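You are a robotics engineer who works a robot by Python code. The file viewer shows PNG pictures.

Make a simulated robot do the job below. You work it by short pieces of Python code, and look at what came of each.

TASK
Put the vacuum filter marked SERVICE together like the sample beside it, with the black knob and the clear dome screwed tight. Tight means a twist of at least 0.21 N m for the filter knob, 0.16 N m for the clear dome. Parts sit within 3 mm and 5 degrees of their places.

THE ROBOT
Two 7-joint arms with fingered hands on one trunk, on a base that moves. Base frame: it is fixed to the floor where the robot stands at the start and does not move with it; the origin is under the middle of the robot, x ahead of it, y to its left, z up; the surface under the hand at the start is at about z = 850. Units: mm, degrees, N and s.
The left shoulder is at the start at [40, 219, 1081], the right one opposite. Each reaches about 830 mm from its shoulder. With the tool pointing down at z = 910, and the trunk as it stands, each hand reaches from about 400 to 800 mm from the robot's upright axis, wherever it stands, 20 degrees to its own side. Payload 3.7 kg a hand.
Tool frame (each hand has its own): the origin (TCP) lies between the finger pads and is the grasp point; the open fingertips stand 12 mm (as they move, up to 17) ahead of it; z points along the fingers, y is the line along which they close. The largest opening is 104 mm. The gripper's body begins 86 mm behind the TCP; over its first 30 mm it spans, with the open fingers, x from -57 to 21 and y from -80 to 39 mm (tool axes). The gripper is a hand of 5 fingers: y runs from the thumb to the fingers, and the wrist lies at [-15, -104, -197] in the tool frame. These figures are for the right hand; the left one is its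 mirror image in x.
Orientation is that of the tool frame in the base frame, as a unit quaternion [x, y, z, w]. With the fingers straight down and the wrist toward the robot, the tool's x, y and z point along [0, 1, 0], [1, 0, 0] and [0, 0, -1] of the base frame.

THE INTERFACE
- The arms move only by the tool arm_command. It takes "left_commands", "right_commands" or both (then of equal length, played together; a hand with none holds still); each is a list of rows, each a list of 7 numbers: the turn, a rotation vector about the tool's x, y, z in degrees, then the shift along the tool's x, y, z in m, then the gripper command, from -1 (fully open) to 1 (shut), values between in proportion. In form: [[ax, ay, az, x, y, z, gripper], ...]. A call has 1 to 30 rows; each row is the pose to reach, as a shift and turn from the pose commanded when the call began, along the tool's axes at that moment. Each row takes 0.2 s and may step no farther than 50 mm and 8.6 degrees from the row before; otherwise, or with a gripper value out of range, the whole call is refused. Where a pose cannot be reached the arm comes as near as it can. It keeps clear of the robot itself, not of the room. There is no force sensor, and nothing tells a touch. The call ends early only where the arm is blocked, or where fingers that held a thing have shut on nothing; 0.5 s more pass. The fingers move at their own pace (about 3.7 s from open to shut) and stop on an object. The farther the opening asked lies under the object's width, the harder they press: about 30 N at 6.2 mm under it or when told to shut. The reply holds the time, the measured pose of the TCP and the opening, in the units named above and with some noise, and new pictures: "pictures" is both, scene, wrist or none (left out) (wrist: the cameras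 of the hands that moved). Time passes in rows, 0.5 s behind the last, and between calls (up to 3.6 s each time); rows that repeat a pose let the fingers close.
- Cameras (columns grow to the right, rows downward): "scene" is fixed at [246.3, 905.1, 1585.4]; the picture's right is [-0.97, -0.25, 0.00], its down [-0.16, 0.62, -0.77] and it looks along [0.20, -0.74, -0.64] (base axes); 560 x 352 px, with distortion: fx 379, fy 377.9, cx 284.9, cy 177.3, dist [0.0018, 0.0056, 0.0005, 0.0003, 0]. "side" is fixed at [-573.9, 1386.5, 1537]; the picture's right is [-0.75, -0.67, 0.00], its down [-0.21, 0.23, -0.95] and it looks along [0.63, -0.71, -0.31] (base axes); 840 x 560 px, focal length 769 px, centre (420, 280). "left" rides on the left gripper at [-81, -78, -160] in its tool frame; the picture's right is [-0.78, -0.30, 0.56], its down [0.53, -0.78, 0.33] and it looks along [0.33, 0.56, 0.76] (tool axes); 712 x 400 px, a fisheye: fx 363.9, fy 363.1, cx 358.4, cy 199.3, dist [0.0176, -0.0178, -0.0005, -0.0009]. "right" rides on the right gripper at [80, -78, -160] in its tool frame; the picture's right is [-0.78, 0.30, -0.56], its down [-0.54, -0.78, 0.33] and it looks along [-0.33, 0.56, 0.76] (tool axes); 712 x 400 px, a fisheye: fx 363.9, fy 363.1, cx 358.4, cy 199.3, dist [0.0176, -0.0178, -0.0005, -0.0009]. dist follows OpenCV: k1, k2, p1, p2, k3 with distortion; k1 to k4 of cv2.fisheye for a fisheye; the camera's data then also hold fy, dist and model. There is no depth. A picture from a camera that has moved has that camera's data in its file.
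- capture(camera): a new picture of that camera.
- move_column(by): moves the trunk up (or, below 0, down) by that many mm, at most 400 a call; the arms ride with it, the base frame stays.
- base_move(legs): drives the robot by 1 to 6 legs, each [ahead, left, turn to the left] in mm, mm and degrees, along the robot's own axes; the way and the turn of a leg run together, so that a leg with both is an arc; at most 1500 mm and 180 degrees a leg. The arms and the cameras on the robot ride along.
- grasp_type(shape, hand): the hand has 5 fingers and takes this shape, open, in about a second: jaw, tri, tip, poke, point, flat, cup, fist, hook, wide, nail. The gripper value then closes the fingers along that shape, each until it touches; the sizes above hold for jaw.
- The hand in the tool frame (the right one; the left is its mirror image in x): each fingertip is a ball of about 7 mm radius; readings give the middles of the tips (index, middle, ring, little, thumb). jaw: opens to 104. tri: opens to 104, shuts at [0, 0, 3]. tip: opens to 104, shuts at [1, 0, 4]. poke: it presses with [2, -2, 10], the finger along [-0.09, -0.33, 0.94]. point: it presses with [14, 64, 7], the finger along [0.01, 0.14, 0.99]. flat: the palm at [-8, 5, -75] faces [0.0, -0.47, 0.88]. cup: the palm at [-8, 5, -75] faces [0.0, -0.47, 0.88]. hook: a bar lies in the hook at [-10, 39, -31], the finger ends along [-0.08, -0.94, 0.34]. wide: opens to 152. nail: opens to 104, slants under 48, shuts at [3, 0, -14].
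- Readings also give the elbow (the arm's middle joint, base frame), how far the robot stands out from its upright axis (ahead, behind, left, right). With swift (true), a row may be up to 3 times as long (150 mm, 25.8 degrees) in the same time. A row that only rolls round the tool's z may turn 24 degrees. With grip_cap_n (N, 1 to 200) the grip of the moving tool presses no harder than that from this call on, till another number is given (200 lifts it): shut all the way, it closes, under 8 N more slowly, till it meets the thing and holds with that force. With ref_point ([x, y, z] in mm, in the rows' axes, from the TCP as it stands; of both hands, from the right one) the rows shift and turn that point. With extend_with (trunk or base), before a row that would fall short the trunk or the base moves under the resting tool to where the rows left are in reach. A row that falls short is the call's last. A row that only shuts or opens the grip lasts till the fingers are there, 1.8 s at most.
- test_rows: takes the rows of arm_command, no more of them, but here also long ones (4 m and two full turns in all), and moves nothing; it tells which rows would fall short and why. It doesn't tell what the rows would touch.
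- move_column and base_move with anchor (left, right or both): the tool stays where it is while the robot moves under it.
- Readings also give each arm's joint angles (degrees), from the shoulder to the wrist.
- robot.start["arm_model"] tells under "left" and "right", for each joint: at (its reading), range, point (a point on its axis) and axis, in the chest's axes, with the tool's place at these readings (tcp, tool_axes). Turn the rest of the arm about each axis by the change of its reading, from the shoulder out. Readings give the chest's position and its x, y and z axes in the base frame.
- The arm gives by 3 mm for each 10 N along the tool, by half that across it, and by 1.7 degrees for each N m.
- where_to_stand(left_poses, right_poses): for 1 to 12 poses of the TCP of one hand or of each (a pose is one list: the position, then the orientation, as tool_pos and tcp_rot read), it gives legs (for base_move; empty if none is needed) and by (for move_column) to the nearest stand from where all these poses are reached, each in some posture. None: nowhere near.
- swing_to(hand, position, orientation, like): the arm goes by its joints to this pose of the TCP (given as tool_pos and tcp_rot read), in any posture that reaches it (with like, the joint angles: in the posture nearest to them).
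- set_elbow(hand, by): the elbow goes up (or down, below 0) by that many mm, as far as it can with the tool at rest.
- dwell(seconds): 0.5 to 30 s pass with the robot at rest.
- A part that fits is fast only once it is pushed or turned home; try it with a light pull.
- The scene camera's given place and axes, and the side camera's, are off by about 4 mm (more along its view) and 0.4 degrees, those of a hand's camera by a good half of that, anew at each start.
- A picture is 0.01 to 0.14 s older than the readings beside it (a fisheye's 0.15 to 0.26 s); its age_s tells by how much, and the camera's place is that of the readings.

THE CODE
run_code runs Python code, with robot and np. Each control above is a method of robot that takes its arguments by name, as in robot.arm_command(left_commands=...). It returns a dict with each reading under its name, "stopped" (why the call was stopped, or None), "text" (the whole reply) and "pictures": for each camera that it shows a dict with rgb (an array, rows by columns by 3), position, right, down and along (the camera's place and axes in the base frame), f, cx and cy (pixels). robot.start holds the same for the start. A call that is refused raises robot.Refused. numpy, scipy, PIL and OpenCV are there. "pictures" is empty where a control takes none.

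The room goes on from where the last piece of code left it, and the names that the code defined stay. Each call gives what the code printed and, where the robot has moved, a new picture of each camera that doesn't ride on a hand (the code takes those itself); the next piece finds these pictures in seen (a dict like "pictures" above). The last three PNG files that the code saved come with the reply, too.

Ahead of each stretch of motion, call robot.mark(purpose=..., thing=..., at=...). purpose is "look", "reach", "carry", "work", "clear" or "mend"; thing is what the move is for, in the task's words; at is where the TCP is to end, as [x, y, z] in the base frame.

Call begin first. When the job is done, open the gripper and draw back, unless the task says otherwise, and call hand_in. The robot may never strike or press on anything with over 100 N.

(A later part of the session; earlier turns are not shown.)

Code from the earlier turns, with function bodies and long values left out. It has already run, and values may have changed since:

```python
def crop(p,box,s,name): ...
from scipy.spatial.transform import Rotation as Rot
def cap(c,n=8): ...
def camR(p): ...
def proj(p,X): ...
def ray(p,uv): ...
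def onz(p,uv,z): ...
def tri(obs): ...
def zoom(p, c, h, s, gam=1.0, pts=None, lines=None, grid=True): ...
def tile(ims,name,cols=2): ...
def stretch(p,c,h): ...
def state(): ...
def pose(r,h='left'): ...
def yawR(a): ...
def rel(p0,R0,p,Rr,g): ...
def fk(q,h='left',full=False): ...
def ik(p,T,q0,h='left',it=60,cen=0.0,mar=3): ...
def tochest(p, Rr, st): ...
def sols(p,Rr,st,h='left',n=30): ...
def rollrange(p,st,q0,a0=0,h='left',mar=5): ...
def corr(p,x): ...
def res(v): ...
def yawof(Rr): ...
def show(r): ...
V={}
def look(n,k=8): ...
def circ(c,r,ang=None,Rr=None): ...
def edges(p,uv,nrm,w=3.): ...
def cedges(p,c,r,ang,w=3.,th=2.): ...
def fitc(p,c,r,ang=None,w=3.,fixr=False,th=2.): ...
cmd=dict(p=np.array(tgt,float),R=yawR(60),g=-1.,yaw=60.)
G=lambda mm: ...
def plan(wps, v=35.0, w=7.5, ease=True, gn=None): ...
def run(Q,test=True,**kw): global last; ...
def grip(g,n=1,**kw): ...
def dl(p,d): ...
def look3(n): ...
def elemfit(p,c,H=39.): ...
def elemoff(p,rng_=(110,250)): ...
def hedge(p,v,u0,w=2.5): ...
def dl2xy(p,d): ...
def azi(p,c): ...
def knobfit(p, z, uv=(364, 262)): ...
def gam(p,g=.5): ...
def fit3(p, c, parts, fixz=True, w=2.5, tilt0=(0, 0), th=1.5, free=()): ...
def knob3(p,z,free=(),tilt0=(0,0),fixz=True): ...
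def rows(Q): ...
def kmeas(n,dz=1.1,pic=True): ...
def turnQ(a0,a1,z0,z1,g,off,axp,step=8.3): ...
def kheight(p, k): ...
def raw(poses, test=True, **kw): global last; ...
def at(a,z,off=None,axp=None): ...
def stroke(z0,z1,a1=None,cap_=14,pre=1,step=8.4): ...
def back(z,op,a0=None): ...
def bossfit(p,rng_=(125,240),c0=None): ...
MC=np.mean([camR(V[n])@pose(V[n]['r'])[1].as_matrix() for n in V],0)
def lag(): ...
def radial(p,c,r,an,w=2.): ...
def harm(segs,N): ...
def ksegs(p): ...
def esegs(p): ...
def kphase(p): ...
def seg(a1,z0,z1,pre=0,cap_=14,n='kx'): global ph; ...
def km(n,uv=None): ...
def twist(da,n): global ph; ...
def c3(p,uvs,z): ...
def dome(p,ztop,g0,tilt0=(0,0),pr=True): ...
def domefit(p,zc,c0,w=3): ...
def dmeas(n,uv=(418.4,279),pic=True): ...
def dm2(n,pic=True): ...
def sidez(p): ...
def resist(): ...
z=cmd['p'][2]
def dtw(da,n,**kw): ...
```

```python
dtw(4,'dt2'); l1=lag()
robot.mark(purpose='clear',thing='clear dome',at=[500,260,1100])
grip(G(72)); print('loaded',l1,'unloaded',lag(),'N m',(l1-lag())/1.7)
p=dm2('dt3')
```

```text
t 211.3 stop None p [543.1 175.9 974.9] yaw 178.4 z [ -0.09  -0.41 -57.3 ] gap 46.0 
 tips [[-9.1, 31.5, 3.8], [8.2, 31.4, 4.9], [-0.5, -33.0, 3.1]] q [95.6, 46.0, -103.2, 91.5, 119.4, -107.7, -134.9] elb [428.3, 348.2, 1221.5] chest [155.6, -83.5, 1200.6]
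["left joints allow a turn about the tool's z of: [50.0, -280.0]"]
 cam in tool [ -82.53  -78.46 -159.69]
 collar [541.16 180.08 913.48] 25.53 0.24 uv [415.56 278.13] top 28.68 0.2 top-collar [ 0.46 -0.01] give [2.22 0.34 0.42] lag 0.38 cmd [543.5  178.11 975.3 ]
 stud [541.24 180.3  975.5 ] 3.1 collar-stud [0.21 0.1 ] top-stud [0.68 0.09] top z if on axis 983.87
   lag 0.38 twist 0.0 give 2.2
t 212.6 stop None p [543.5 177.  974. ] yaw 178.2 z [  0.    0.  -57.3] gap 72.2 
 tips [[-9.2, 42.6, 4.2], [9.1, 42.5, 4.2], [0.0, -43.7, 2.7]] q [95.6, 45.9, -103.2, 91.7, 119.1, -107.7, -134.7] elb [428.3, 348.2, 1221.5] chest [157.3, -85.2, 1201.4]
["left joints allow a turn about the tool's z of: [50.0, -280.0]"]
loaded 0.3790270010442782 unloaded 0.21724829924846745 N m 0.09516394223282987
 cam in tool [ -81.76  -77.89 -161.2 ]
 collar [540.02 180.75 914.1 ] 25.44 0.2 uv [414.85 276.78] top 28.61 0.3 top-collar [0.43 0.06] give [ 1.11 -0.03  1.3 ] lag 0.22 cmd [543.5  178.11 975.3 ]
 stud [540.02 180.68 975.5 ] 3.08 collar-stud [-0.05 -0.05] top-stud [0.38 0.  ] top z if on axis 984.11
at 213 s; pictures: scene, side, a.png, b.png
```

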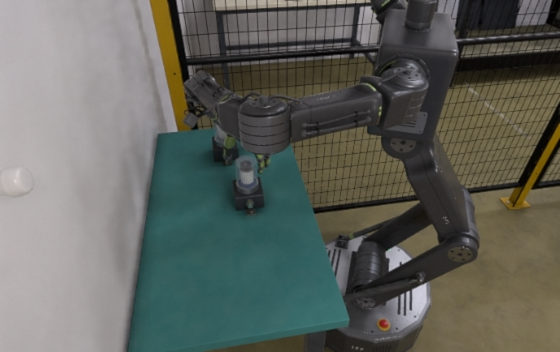

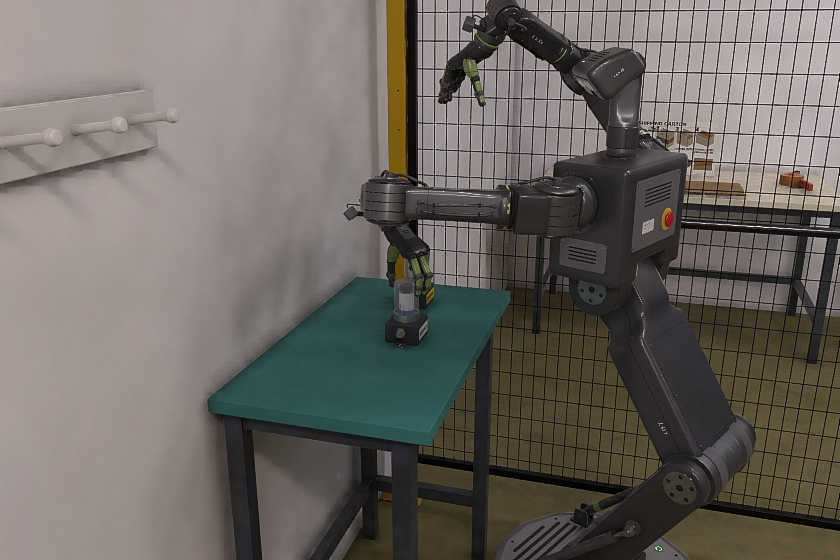

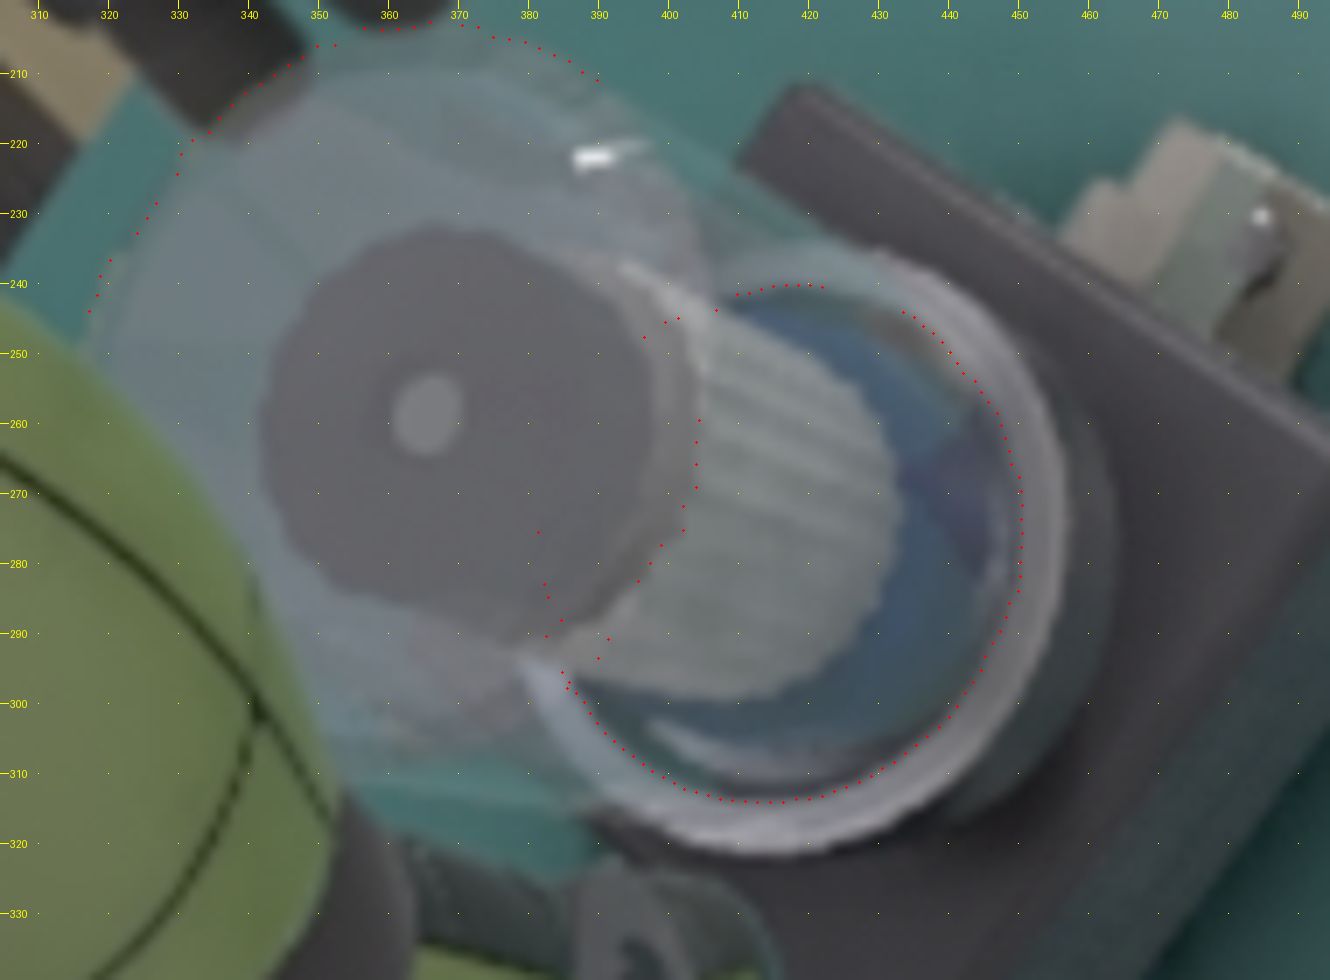

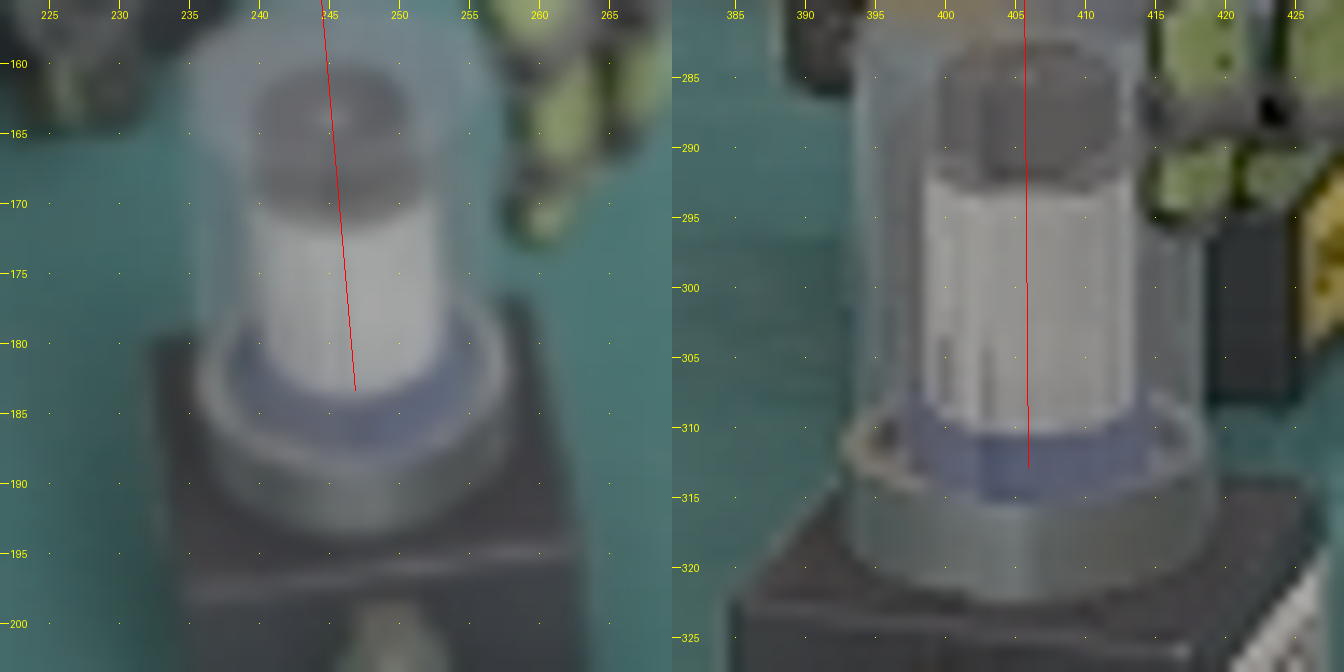

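```python
robot.mark(purpose='work',thing='screw the clear dome tight',at=[544,178,975])
z=975.0; AX=np.array([543.8,177.6,0])
back(z,66,a0=-20); p=dm2('du0',pic=False)
grip(1,2,grip_cap_n=18); print('gripped',lag())
for j in range(3):
    dtw(15,'du%d'%(j+1))
    if lag()>0.7: break
tile([zoom(V['du%d'%k],(380,275),(60,65),5,.7) for k in range(1,j+2)],'a.png')
```

```text
t 215.7 stop None p [545.9 176.5 975.6] yaw -19.8 z [  0.32  -0.06 -57.3 ] gap 65.4 
 tips [[-8.8, 40.1, 4.9], [9.3, 39.9, 4.0], [-0.1, -41.3, 3.1]] q [95.9, 81.8, -103.2, 134.4, 61.3, -54.1, 41.9] elb [257.5, 444.9, 1206.2] chest [154.6, -83.4, 1202.5]
 cam in tool [ -79.96  -79.11 -159.02]
 collar [546.98 173.57 913.52] 25.83 0.43 uv [416.12 276.73] top 27.55 0.45 top-collar [-1.02 -0.32] give [-0.32  2.05 -0.59] lag 0.21 cmd [544.08 177.5  975.  ]
 stud [543.69 176.59 975.5 ] 2.89 collar-stud [ 1.59 -4.18] top-stud [ 0.57 -4.49] top z if on axis 983.79
t 217.4 stop None p [546.4 176.5 975.4] yaw -19.8 z [  0.32  -0.06 -57.3 ] gap 46.9 
 tips [[-9.2, 29.1, 3.4], [8.3, 28.8, 4.4], [1.2, -37.0, 2.8]] q [95.9, 81.7, -103.2, 134.4, 61.2, -54.1, 42.0] elb [257.5, 444.9, 1206.2] chest [154.9, -83.2, 1202.5]
["left joints allow a turn about the tool's z of: [210.0, -120.0]"]
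gripped 0.20921853897434062
t 218.7 stop None p [546.1 177.6 973.9] yaw -35.1 z [  0.06  -0.36 -57.3 ] gap 46.8 
 tips [[-7.8, 29.5, 3.7], [8.2, 29.3, 4.1], [-0.7, -35.5, 2.9]] q [95.7, 83.1, -102.6, 129.6, 76.7, -47.8, 15.8] elb [251.4, 443.6, 1204.5] chest [155.8, -83.8, 1201.6]
["left joints allow a turn about the tool's z of: [200.0, -130.0]"]
 cam in tool [ -81.68  -78.2  -160.98]
 collar [547.79 173.27 913.79] 26.1 0.51 uv [414.23 277.1 ] top 28.04 0.37 top-collar [ 0.68 -0.9 ] give [1.33 1.58 1.1 ] lag -0.07 cmd [544.05 177.43 975.  ]
 stud [545.16 175.47 975.5 ] 2.66 collar-stud [ 2.14 -2.69] top-stud [ 2.82 -3.58] top z if on axis 987.02
   lag -0.07 twist 0.9 give 2.1
t 219.8 stop None p [546.1 177.5 973.7] yaw -50.0 z [  0.12  -0.32 -57.3 ] gap 46.8 
 tips [[-7.8, 29.5, 3.7], [9.5, 28.2, 3.9], [-1.0, -35.3, 3.2]] q [94.8, 82.0, -101.4, 123.7, 93.6, -47.3, -11.2] elb [254.0, 443.0, 1202.8] chest [155.4, -84.2, 1201.6]
["left joints allow a turn about the tool's z of: [180.0, -150.0]"]
 cam in tool [ -81.29  -78.1  -159.98]
 collar [544.13 174.76 912.58] 24.33 0.42 uv [416.73 279.99] top 28.77 0.22 top-collar [0.01 1.62] give [1.7  1.25 1.3 ] lag -0.01 cmd [543.99 177.37 975.  ]
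 stud [543.3  176.42 975.5 ] 3.0 collar-stud [ 0.93 -1.6 ] top-stud [0.93 0.02] top z if on axis 983.35
   lag -0.01 twist 1.9 give 2.1
t 221.0 stop None p [545.3 175.4 974.8] yaw -64.6 z [ -0.17  -0.28 -57.3 ] gap 46.8 
 tips [[-7.8, 29.5, 3.7], [10.0, 27.5, 4.5], [-1.0, -35.3, 3.2]] q [93.3, 79.4, -99.4, 117.8, 107.6, -51.7, -34.0] elb [272.0, 441.7, 1205.0] chest [156.9, -84.0, 1201.6]
["left joints allow a turn about the tool's z of: [170.0, -160.0]"]
 cam in tool [ -80.7   -79.44 -159.26]
 collar [542.86 171.83 912.96] 25.92 0.45 uv [416.6 276.1] top 28.34 0.41 top-collar [-1.23 -0.01] give [0.41 2.33 0.21] lag 0.41 cmd [543.93 177.33 975.  ]
 stud [542.63 176.27 975.5 ] 3.05 collar-stud [ 1.58 -4.15] top-stud [ 0.35 -4.16] top z if on axis 982.95
   lag 0.41 twist 2.1 give 2.4
at 221 s; pictures: scene, side, b.png, a.png
```

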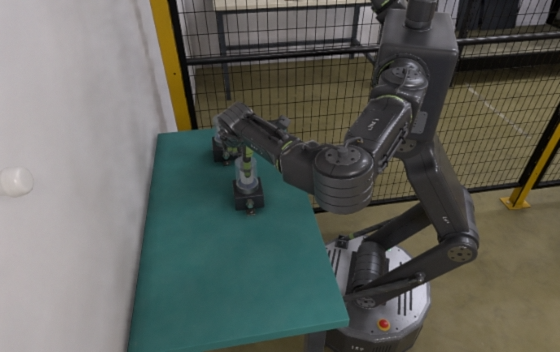

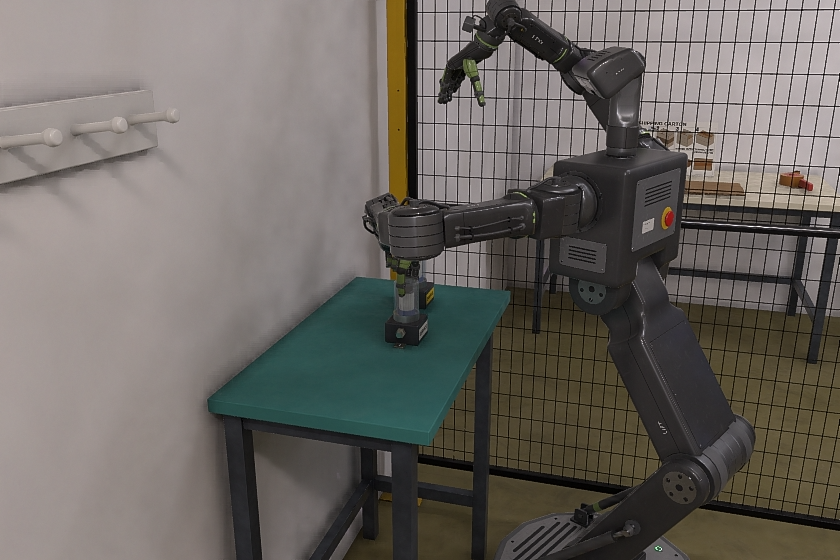

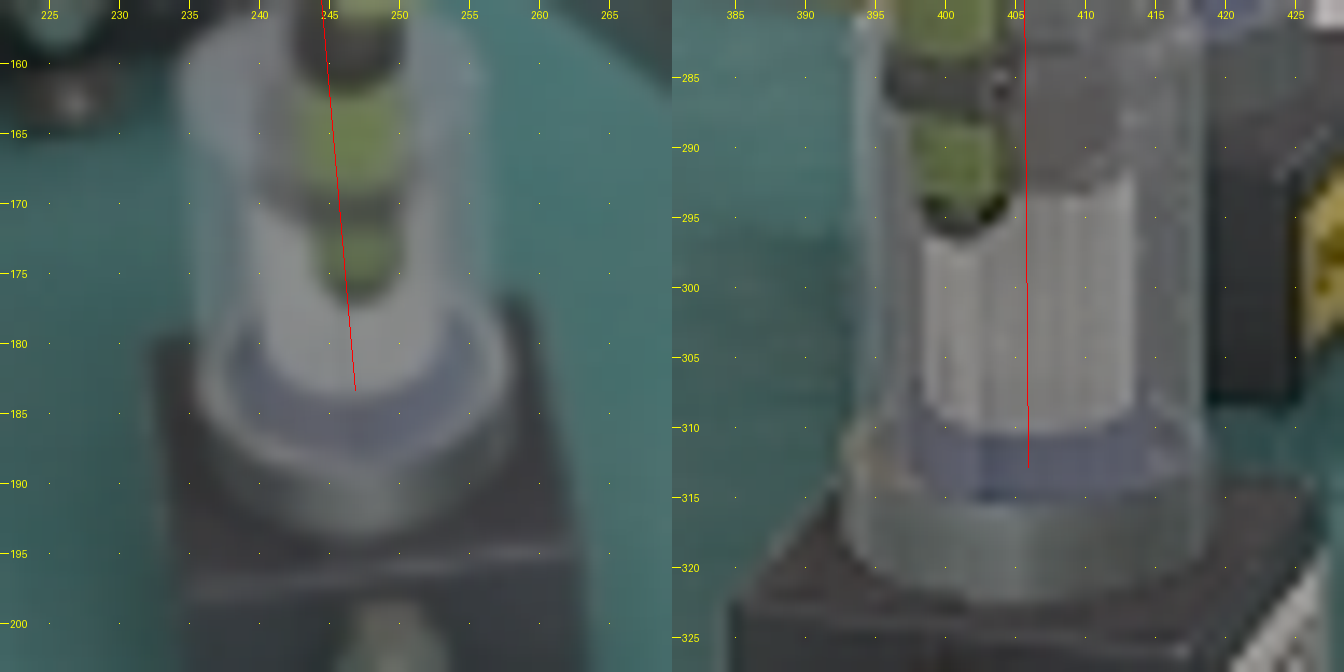

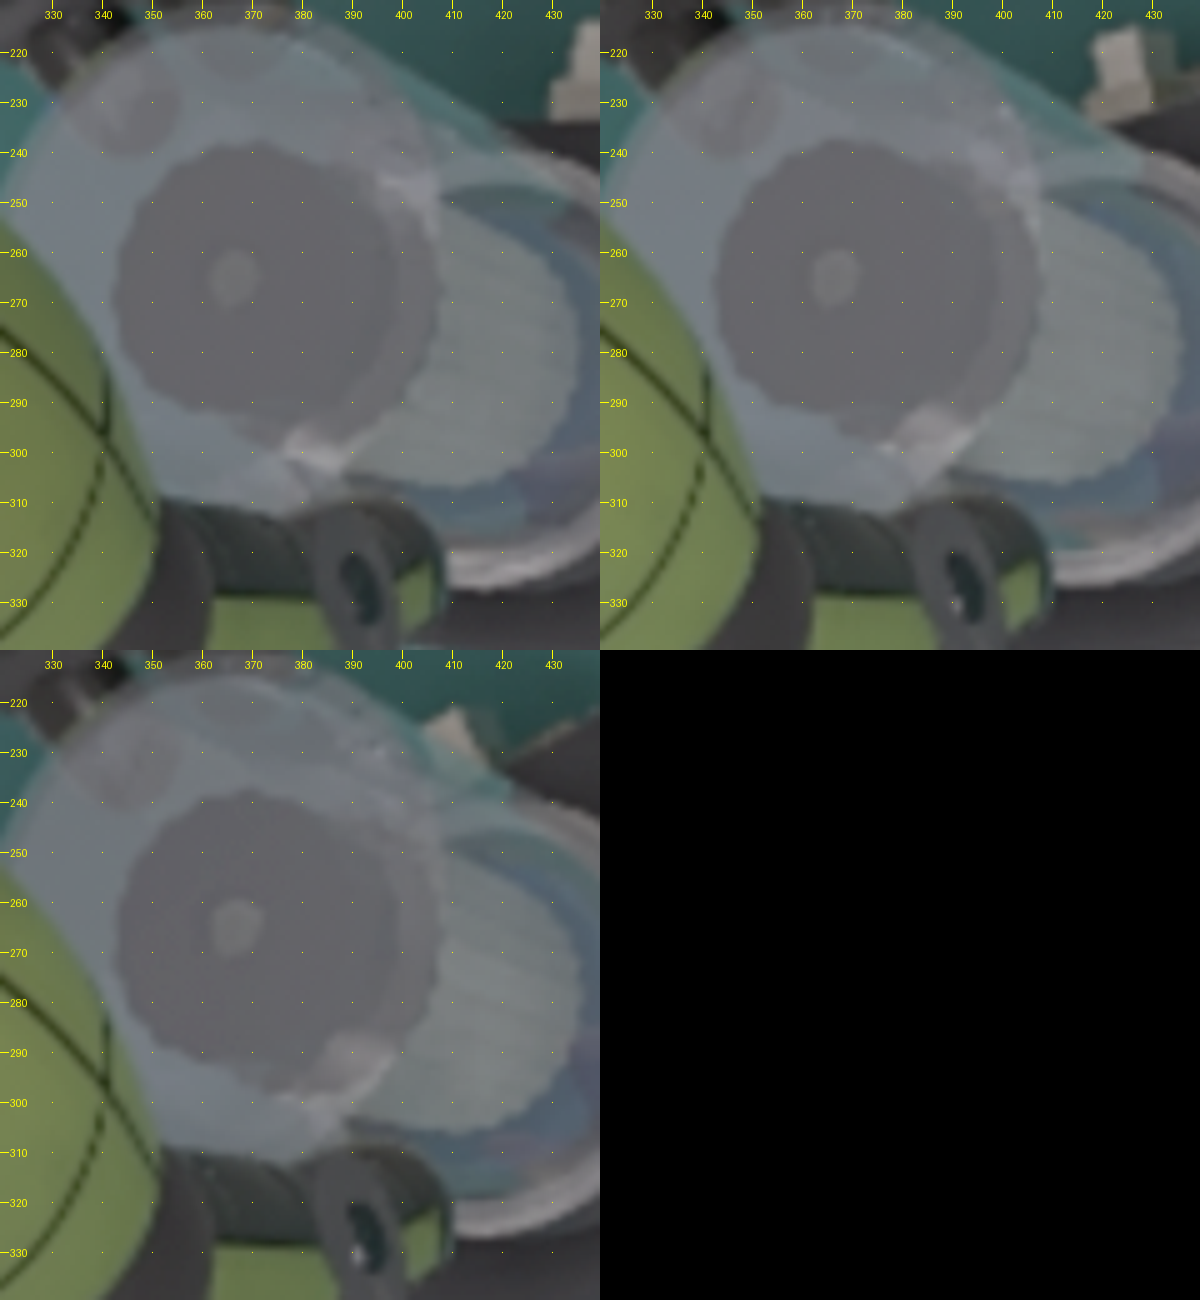

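```python
def dtw2(da,n,**kw):
    a0=cmd['yaw']; m=max(4,int(np.ceil(da/6))+1); u=np.linspace(0,1,m+1)[1:]; u=u*(1.4-.4*u)
    Q=np.array([np.r_[at(a0-da*x,z),a0-da*x,1] for x in u]); ok=run(Q,**kw); p=look3(n); resist()
    print('   cam lag %.2f'%((yawof(Rot.from_matrix(camR(p).T@MC))-cmd['yaw']+180)%360-180)); return ok
nm=[]
for j in range(3):
    ok=dtw2(12,'dv%d'%j,grip_cap_n=27); nm.append('dv%d'%j)
    if not ok or lag()>0.8: break
tile([zoom(V[k],(380,275),(60,65),5,.7) for k in nm],'a.png')
```

```text
t 222.2 stop None p [547.1 176.3 976. ] yaw -76.0 z [  0.1    0.13 -57.3 ] gap 42.5 
 tips [[-9.3, 28.7, 4.0], [9.3, 28.0, 4.1], [-3.9, -34.6, 3.3]] q [91.9, 76.6, -97.7, 113.2, 114.9, -57.1, -48.7] elb [287.0, 435.6, 1203.6] chest [157.3, -84.0, 1201.6]
["left joints allow a turn about the tool's z of: [150.0, -170.0]"]
 cam in tool [ -81.71  -78.26 -158.15]
   lag 1.01 twist 3.9 give 3.4
   cam lag 0.95
at 222 s; pictures: scene, side, a.png
```

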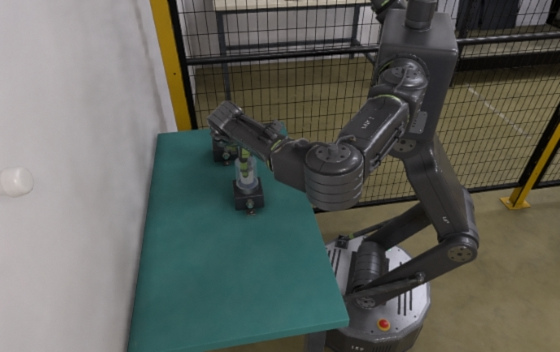

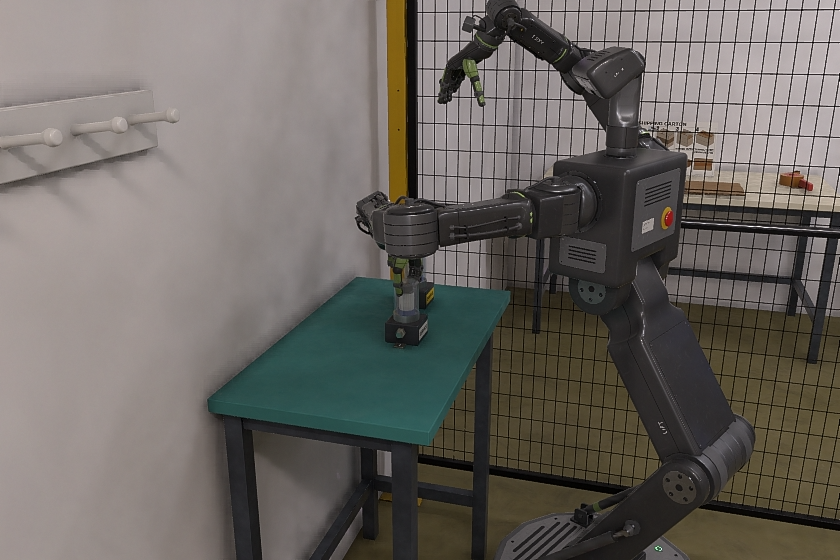

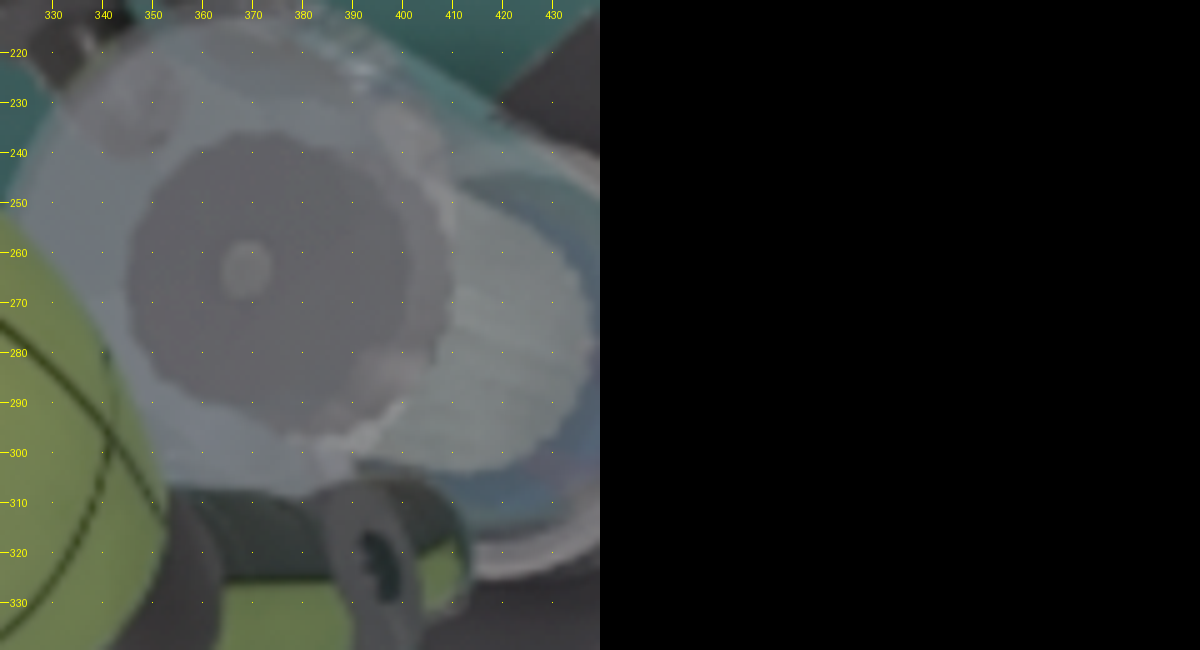

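```python
l1=lag()
robot.mark(purpose='clear',thing='clear dome',at=[530,225,1100])
grip(G(72)); tq=(l1-lag())/1.7; print('loaded',l1,'unloaded',lag(),'N m',tq)
if tq>0.3:
    Q=plan([((544,178,1015),-72,G(85)),((530,225,1100),-35,-1)],v=22)
    run(Q); p=look3('end')
    crop(p,(0,0,712,400),2,'a.png')
    tile([zoom(p['S'],(238,165),(40,56),8,.7),zoom(p['D'],(410,298),(40,56),8,.7)],'b.png')
```

```text
t 223.5 stop None p [544.5 175.9 973.3] yaw -77.0 z [  0.    0.  -57.3] gap 72.5 
 tips [[-8.8, 43.3, 3.5], [9.1, 43.2, 4.4], [-1.6, -44.2, 3.2]] q [91.8, 76.3, -97.7, 112.8, 115.5, -57.7, -49.9] elb [286.7, 435.4, 1202.9] chest [155.1, -84.0, 1203.1]
["left joints allow a turn about the tool's z of: [150.0, -170.0]"]
loaded 1.0086295675467056 unloaded -0.028679297172118368 N m 0.6101816851287201
t 225.7 stop None p [ 529.5  223.9 1101.3] yaw -35.1 z [  0.01  -0.26 -57.3 ] gap 102.1 
 tips [[-9.3, 57.7, 4.0], [8.7, 58.5, 4.1], [-0.3, -60.0, 2.2]] q [105.3, 88.8, -84.7, 124.8, 100.6, -69.5, 2.9] elb [219.2, 449.1, 1212.9] chest [155.9, -84.0, 1203.0]
["left joints allow a turn about the tool's z of: [180.0, -160.0]"]
 cam in tool [ -80.4   -77.94 -158.32]
at 226 s; pictures: scene, side, a.png, b.png
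```

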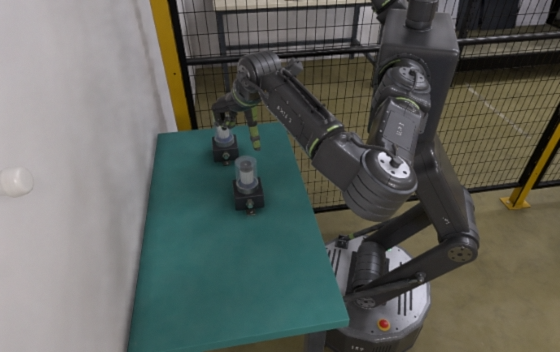

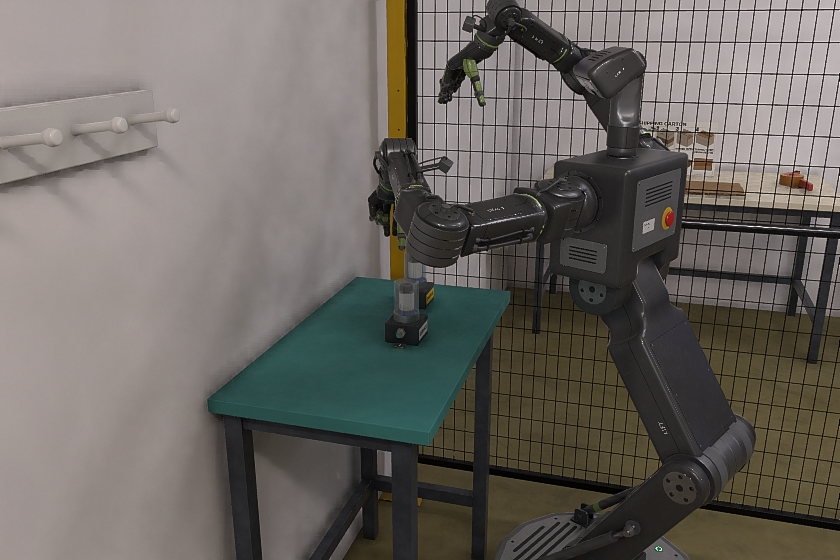

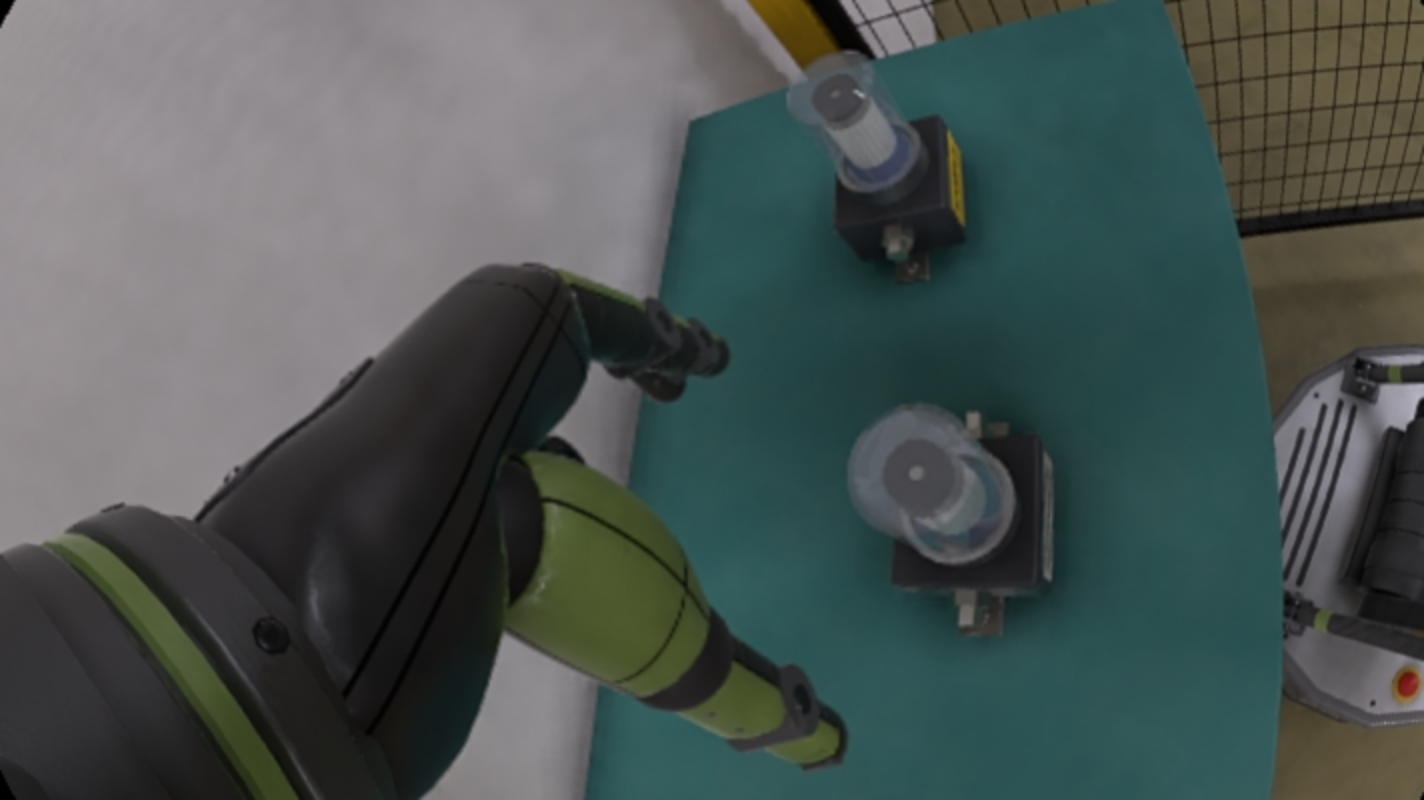

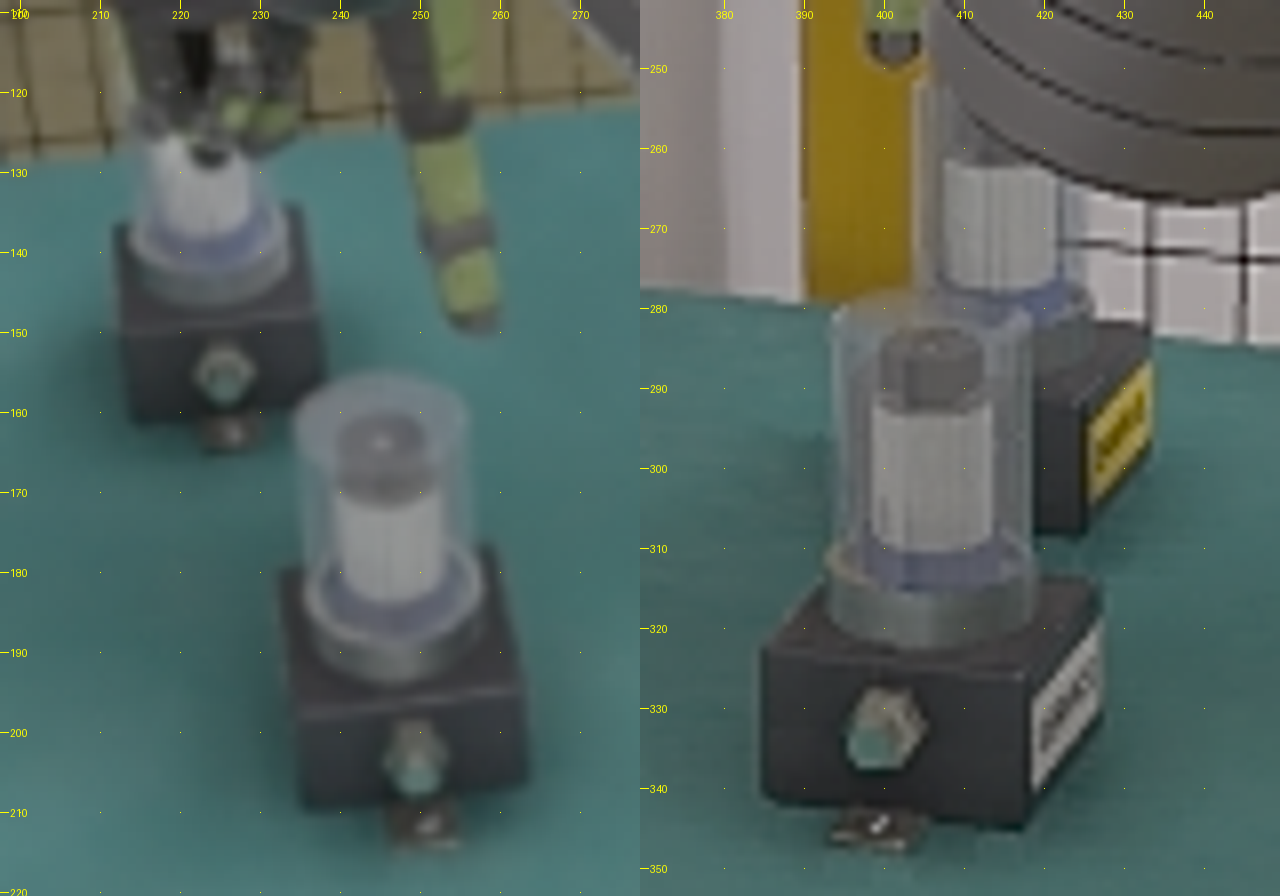

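Request:
hand_in()

```text
Handed in.
```

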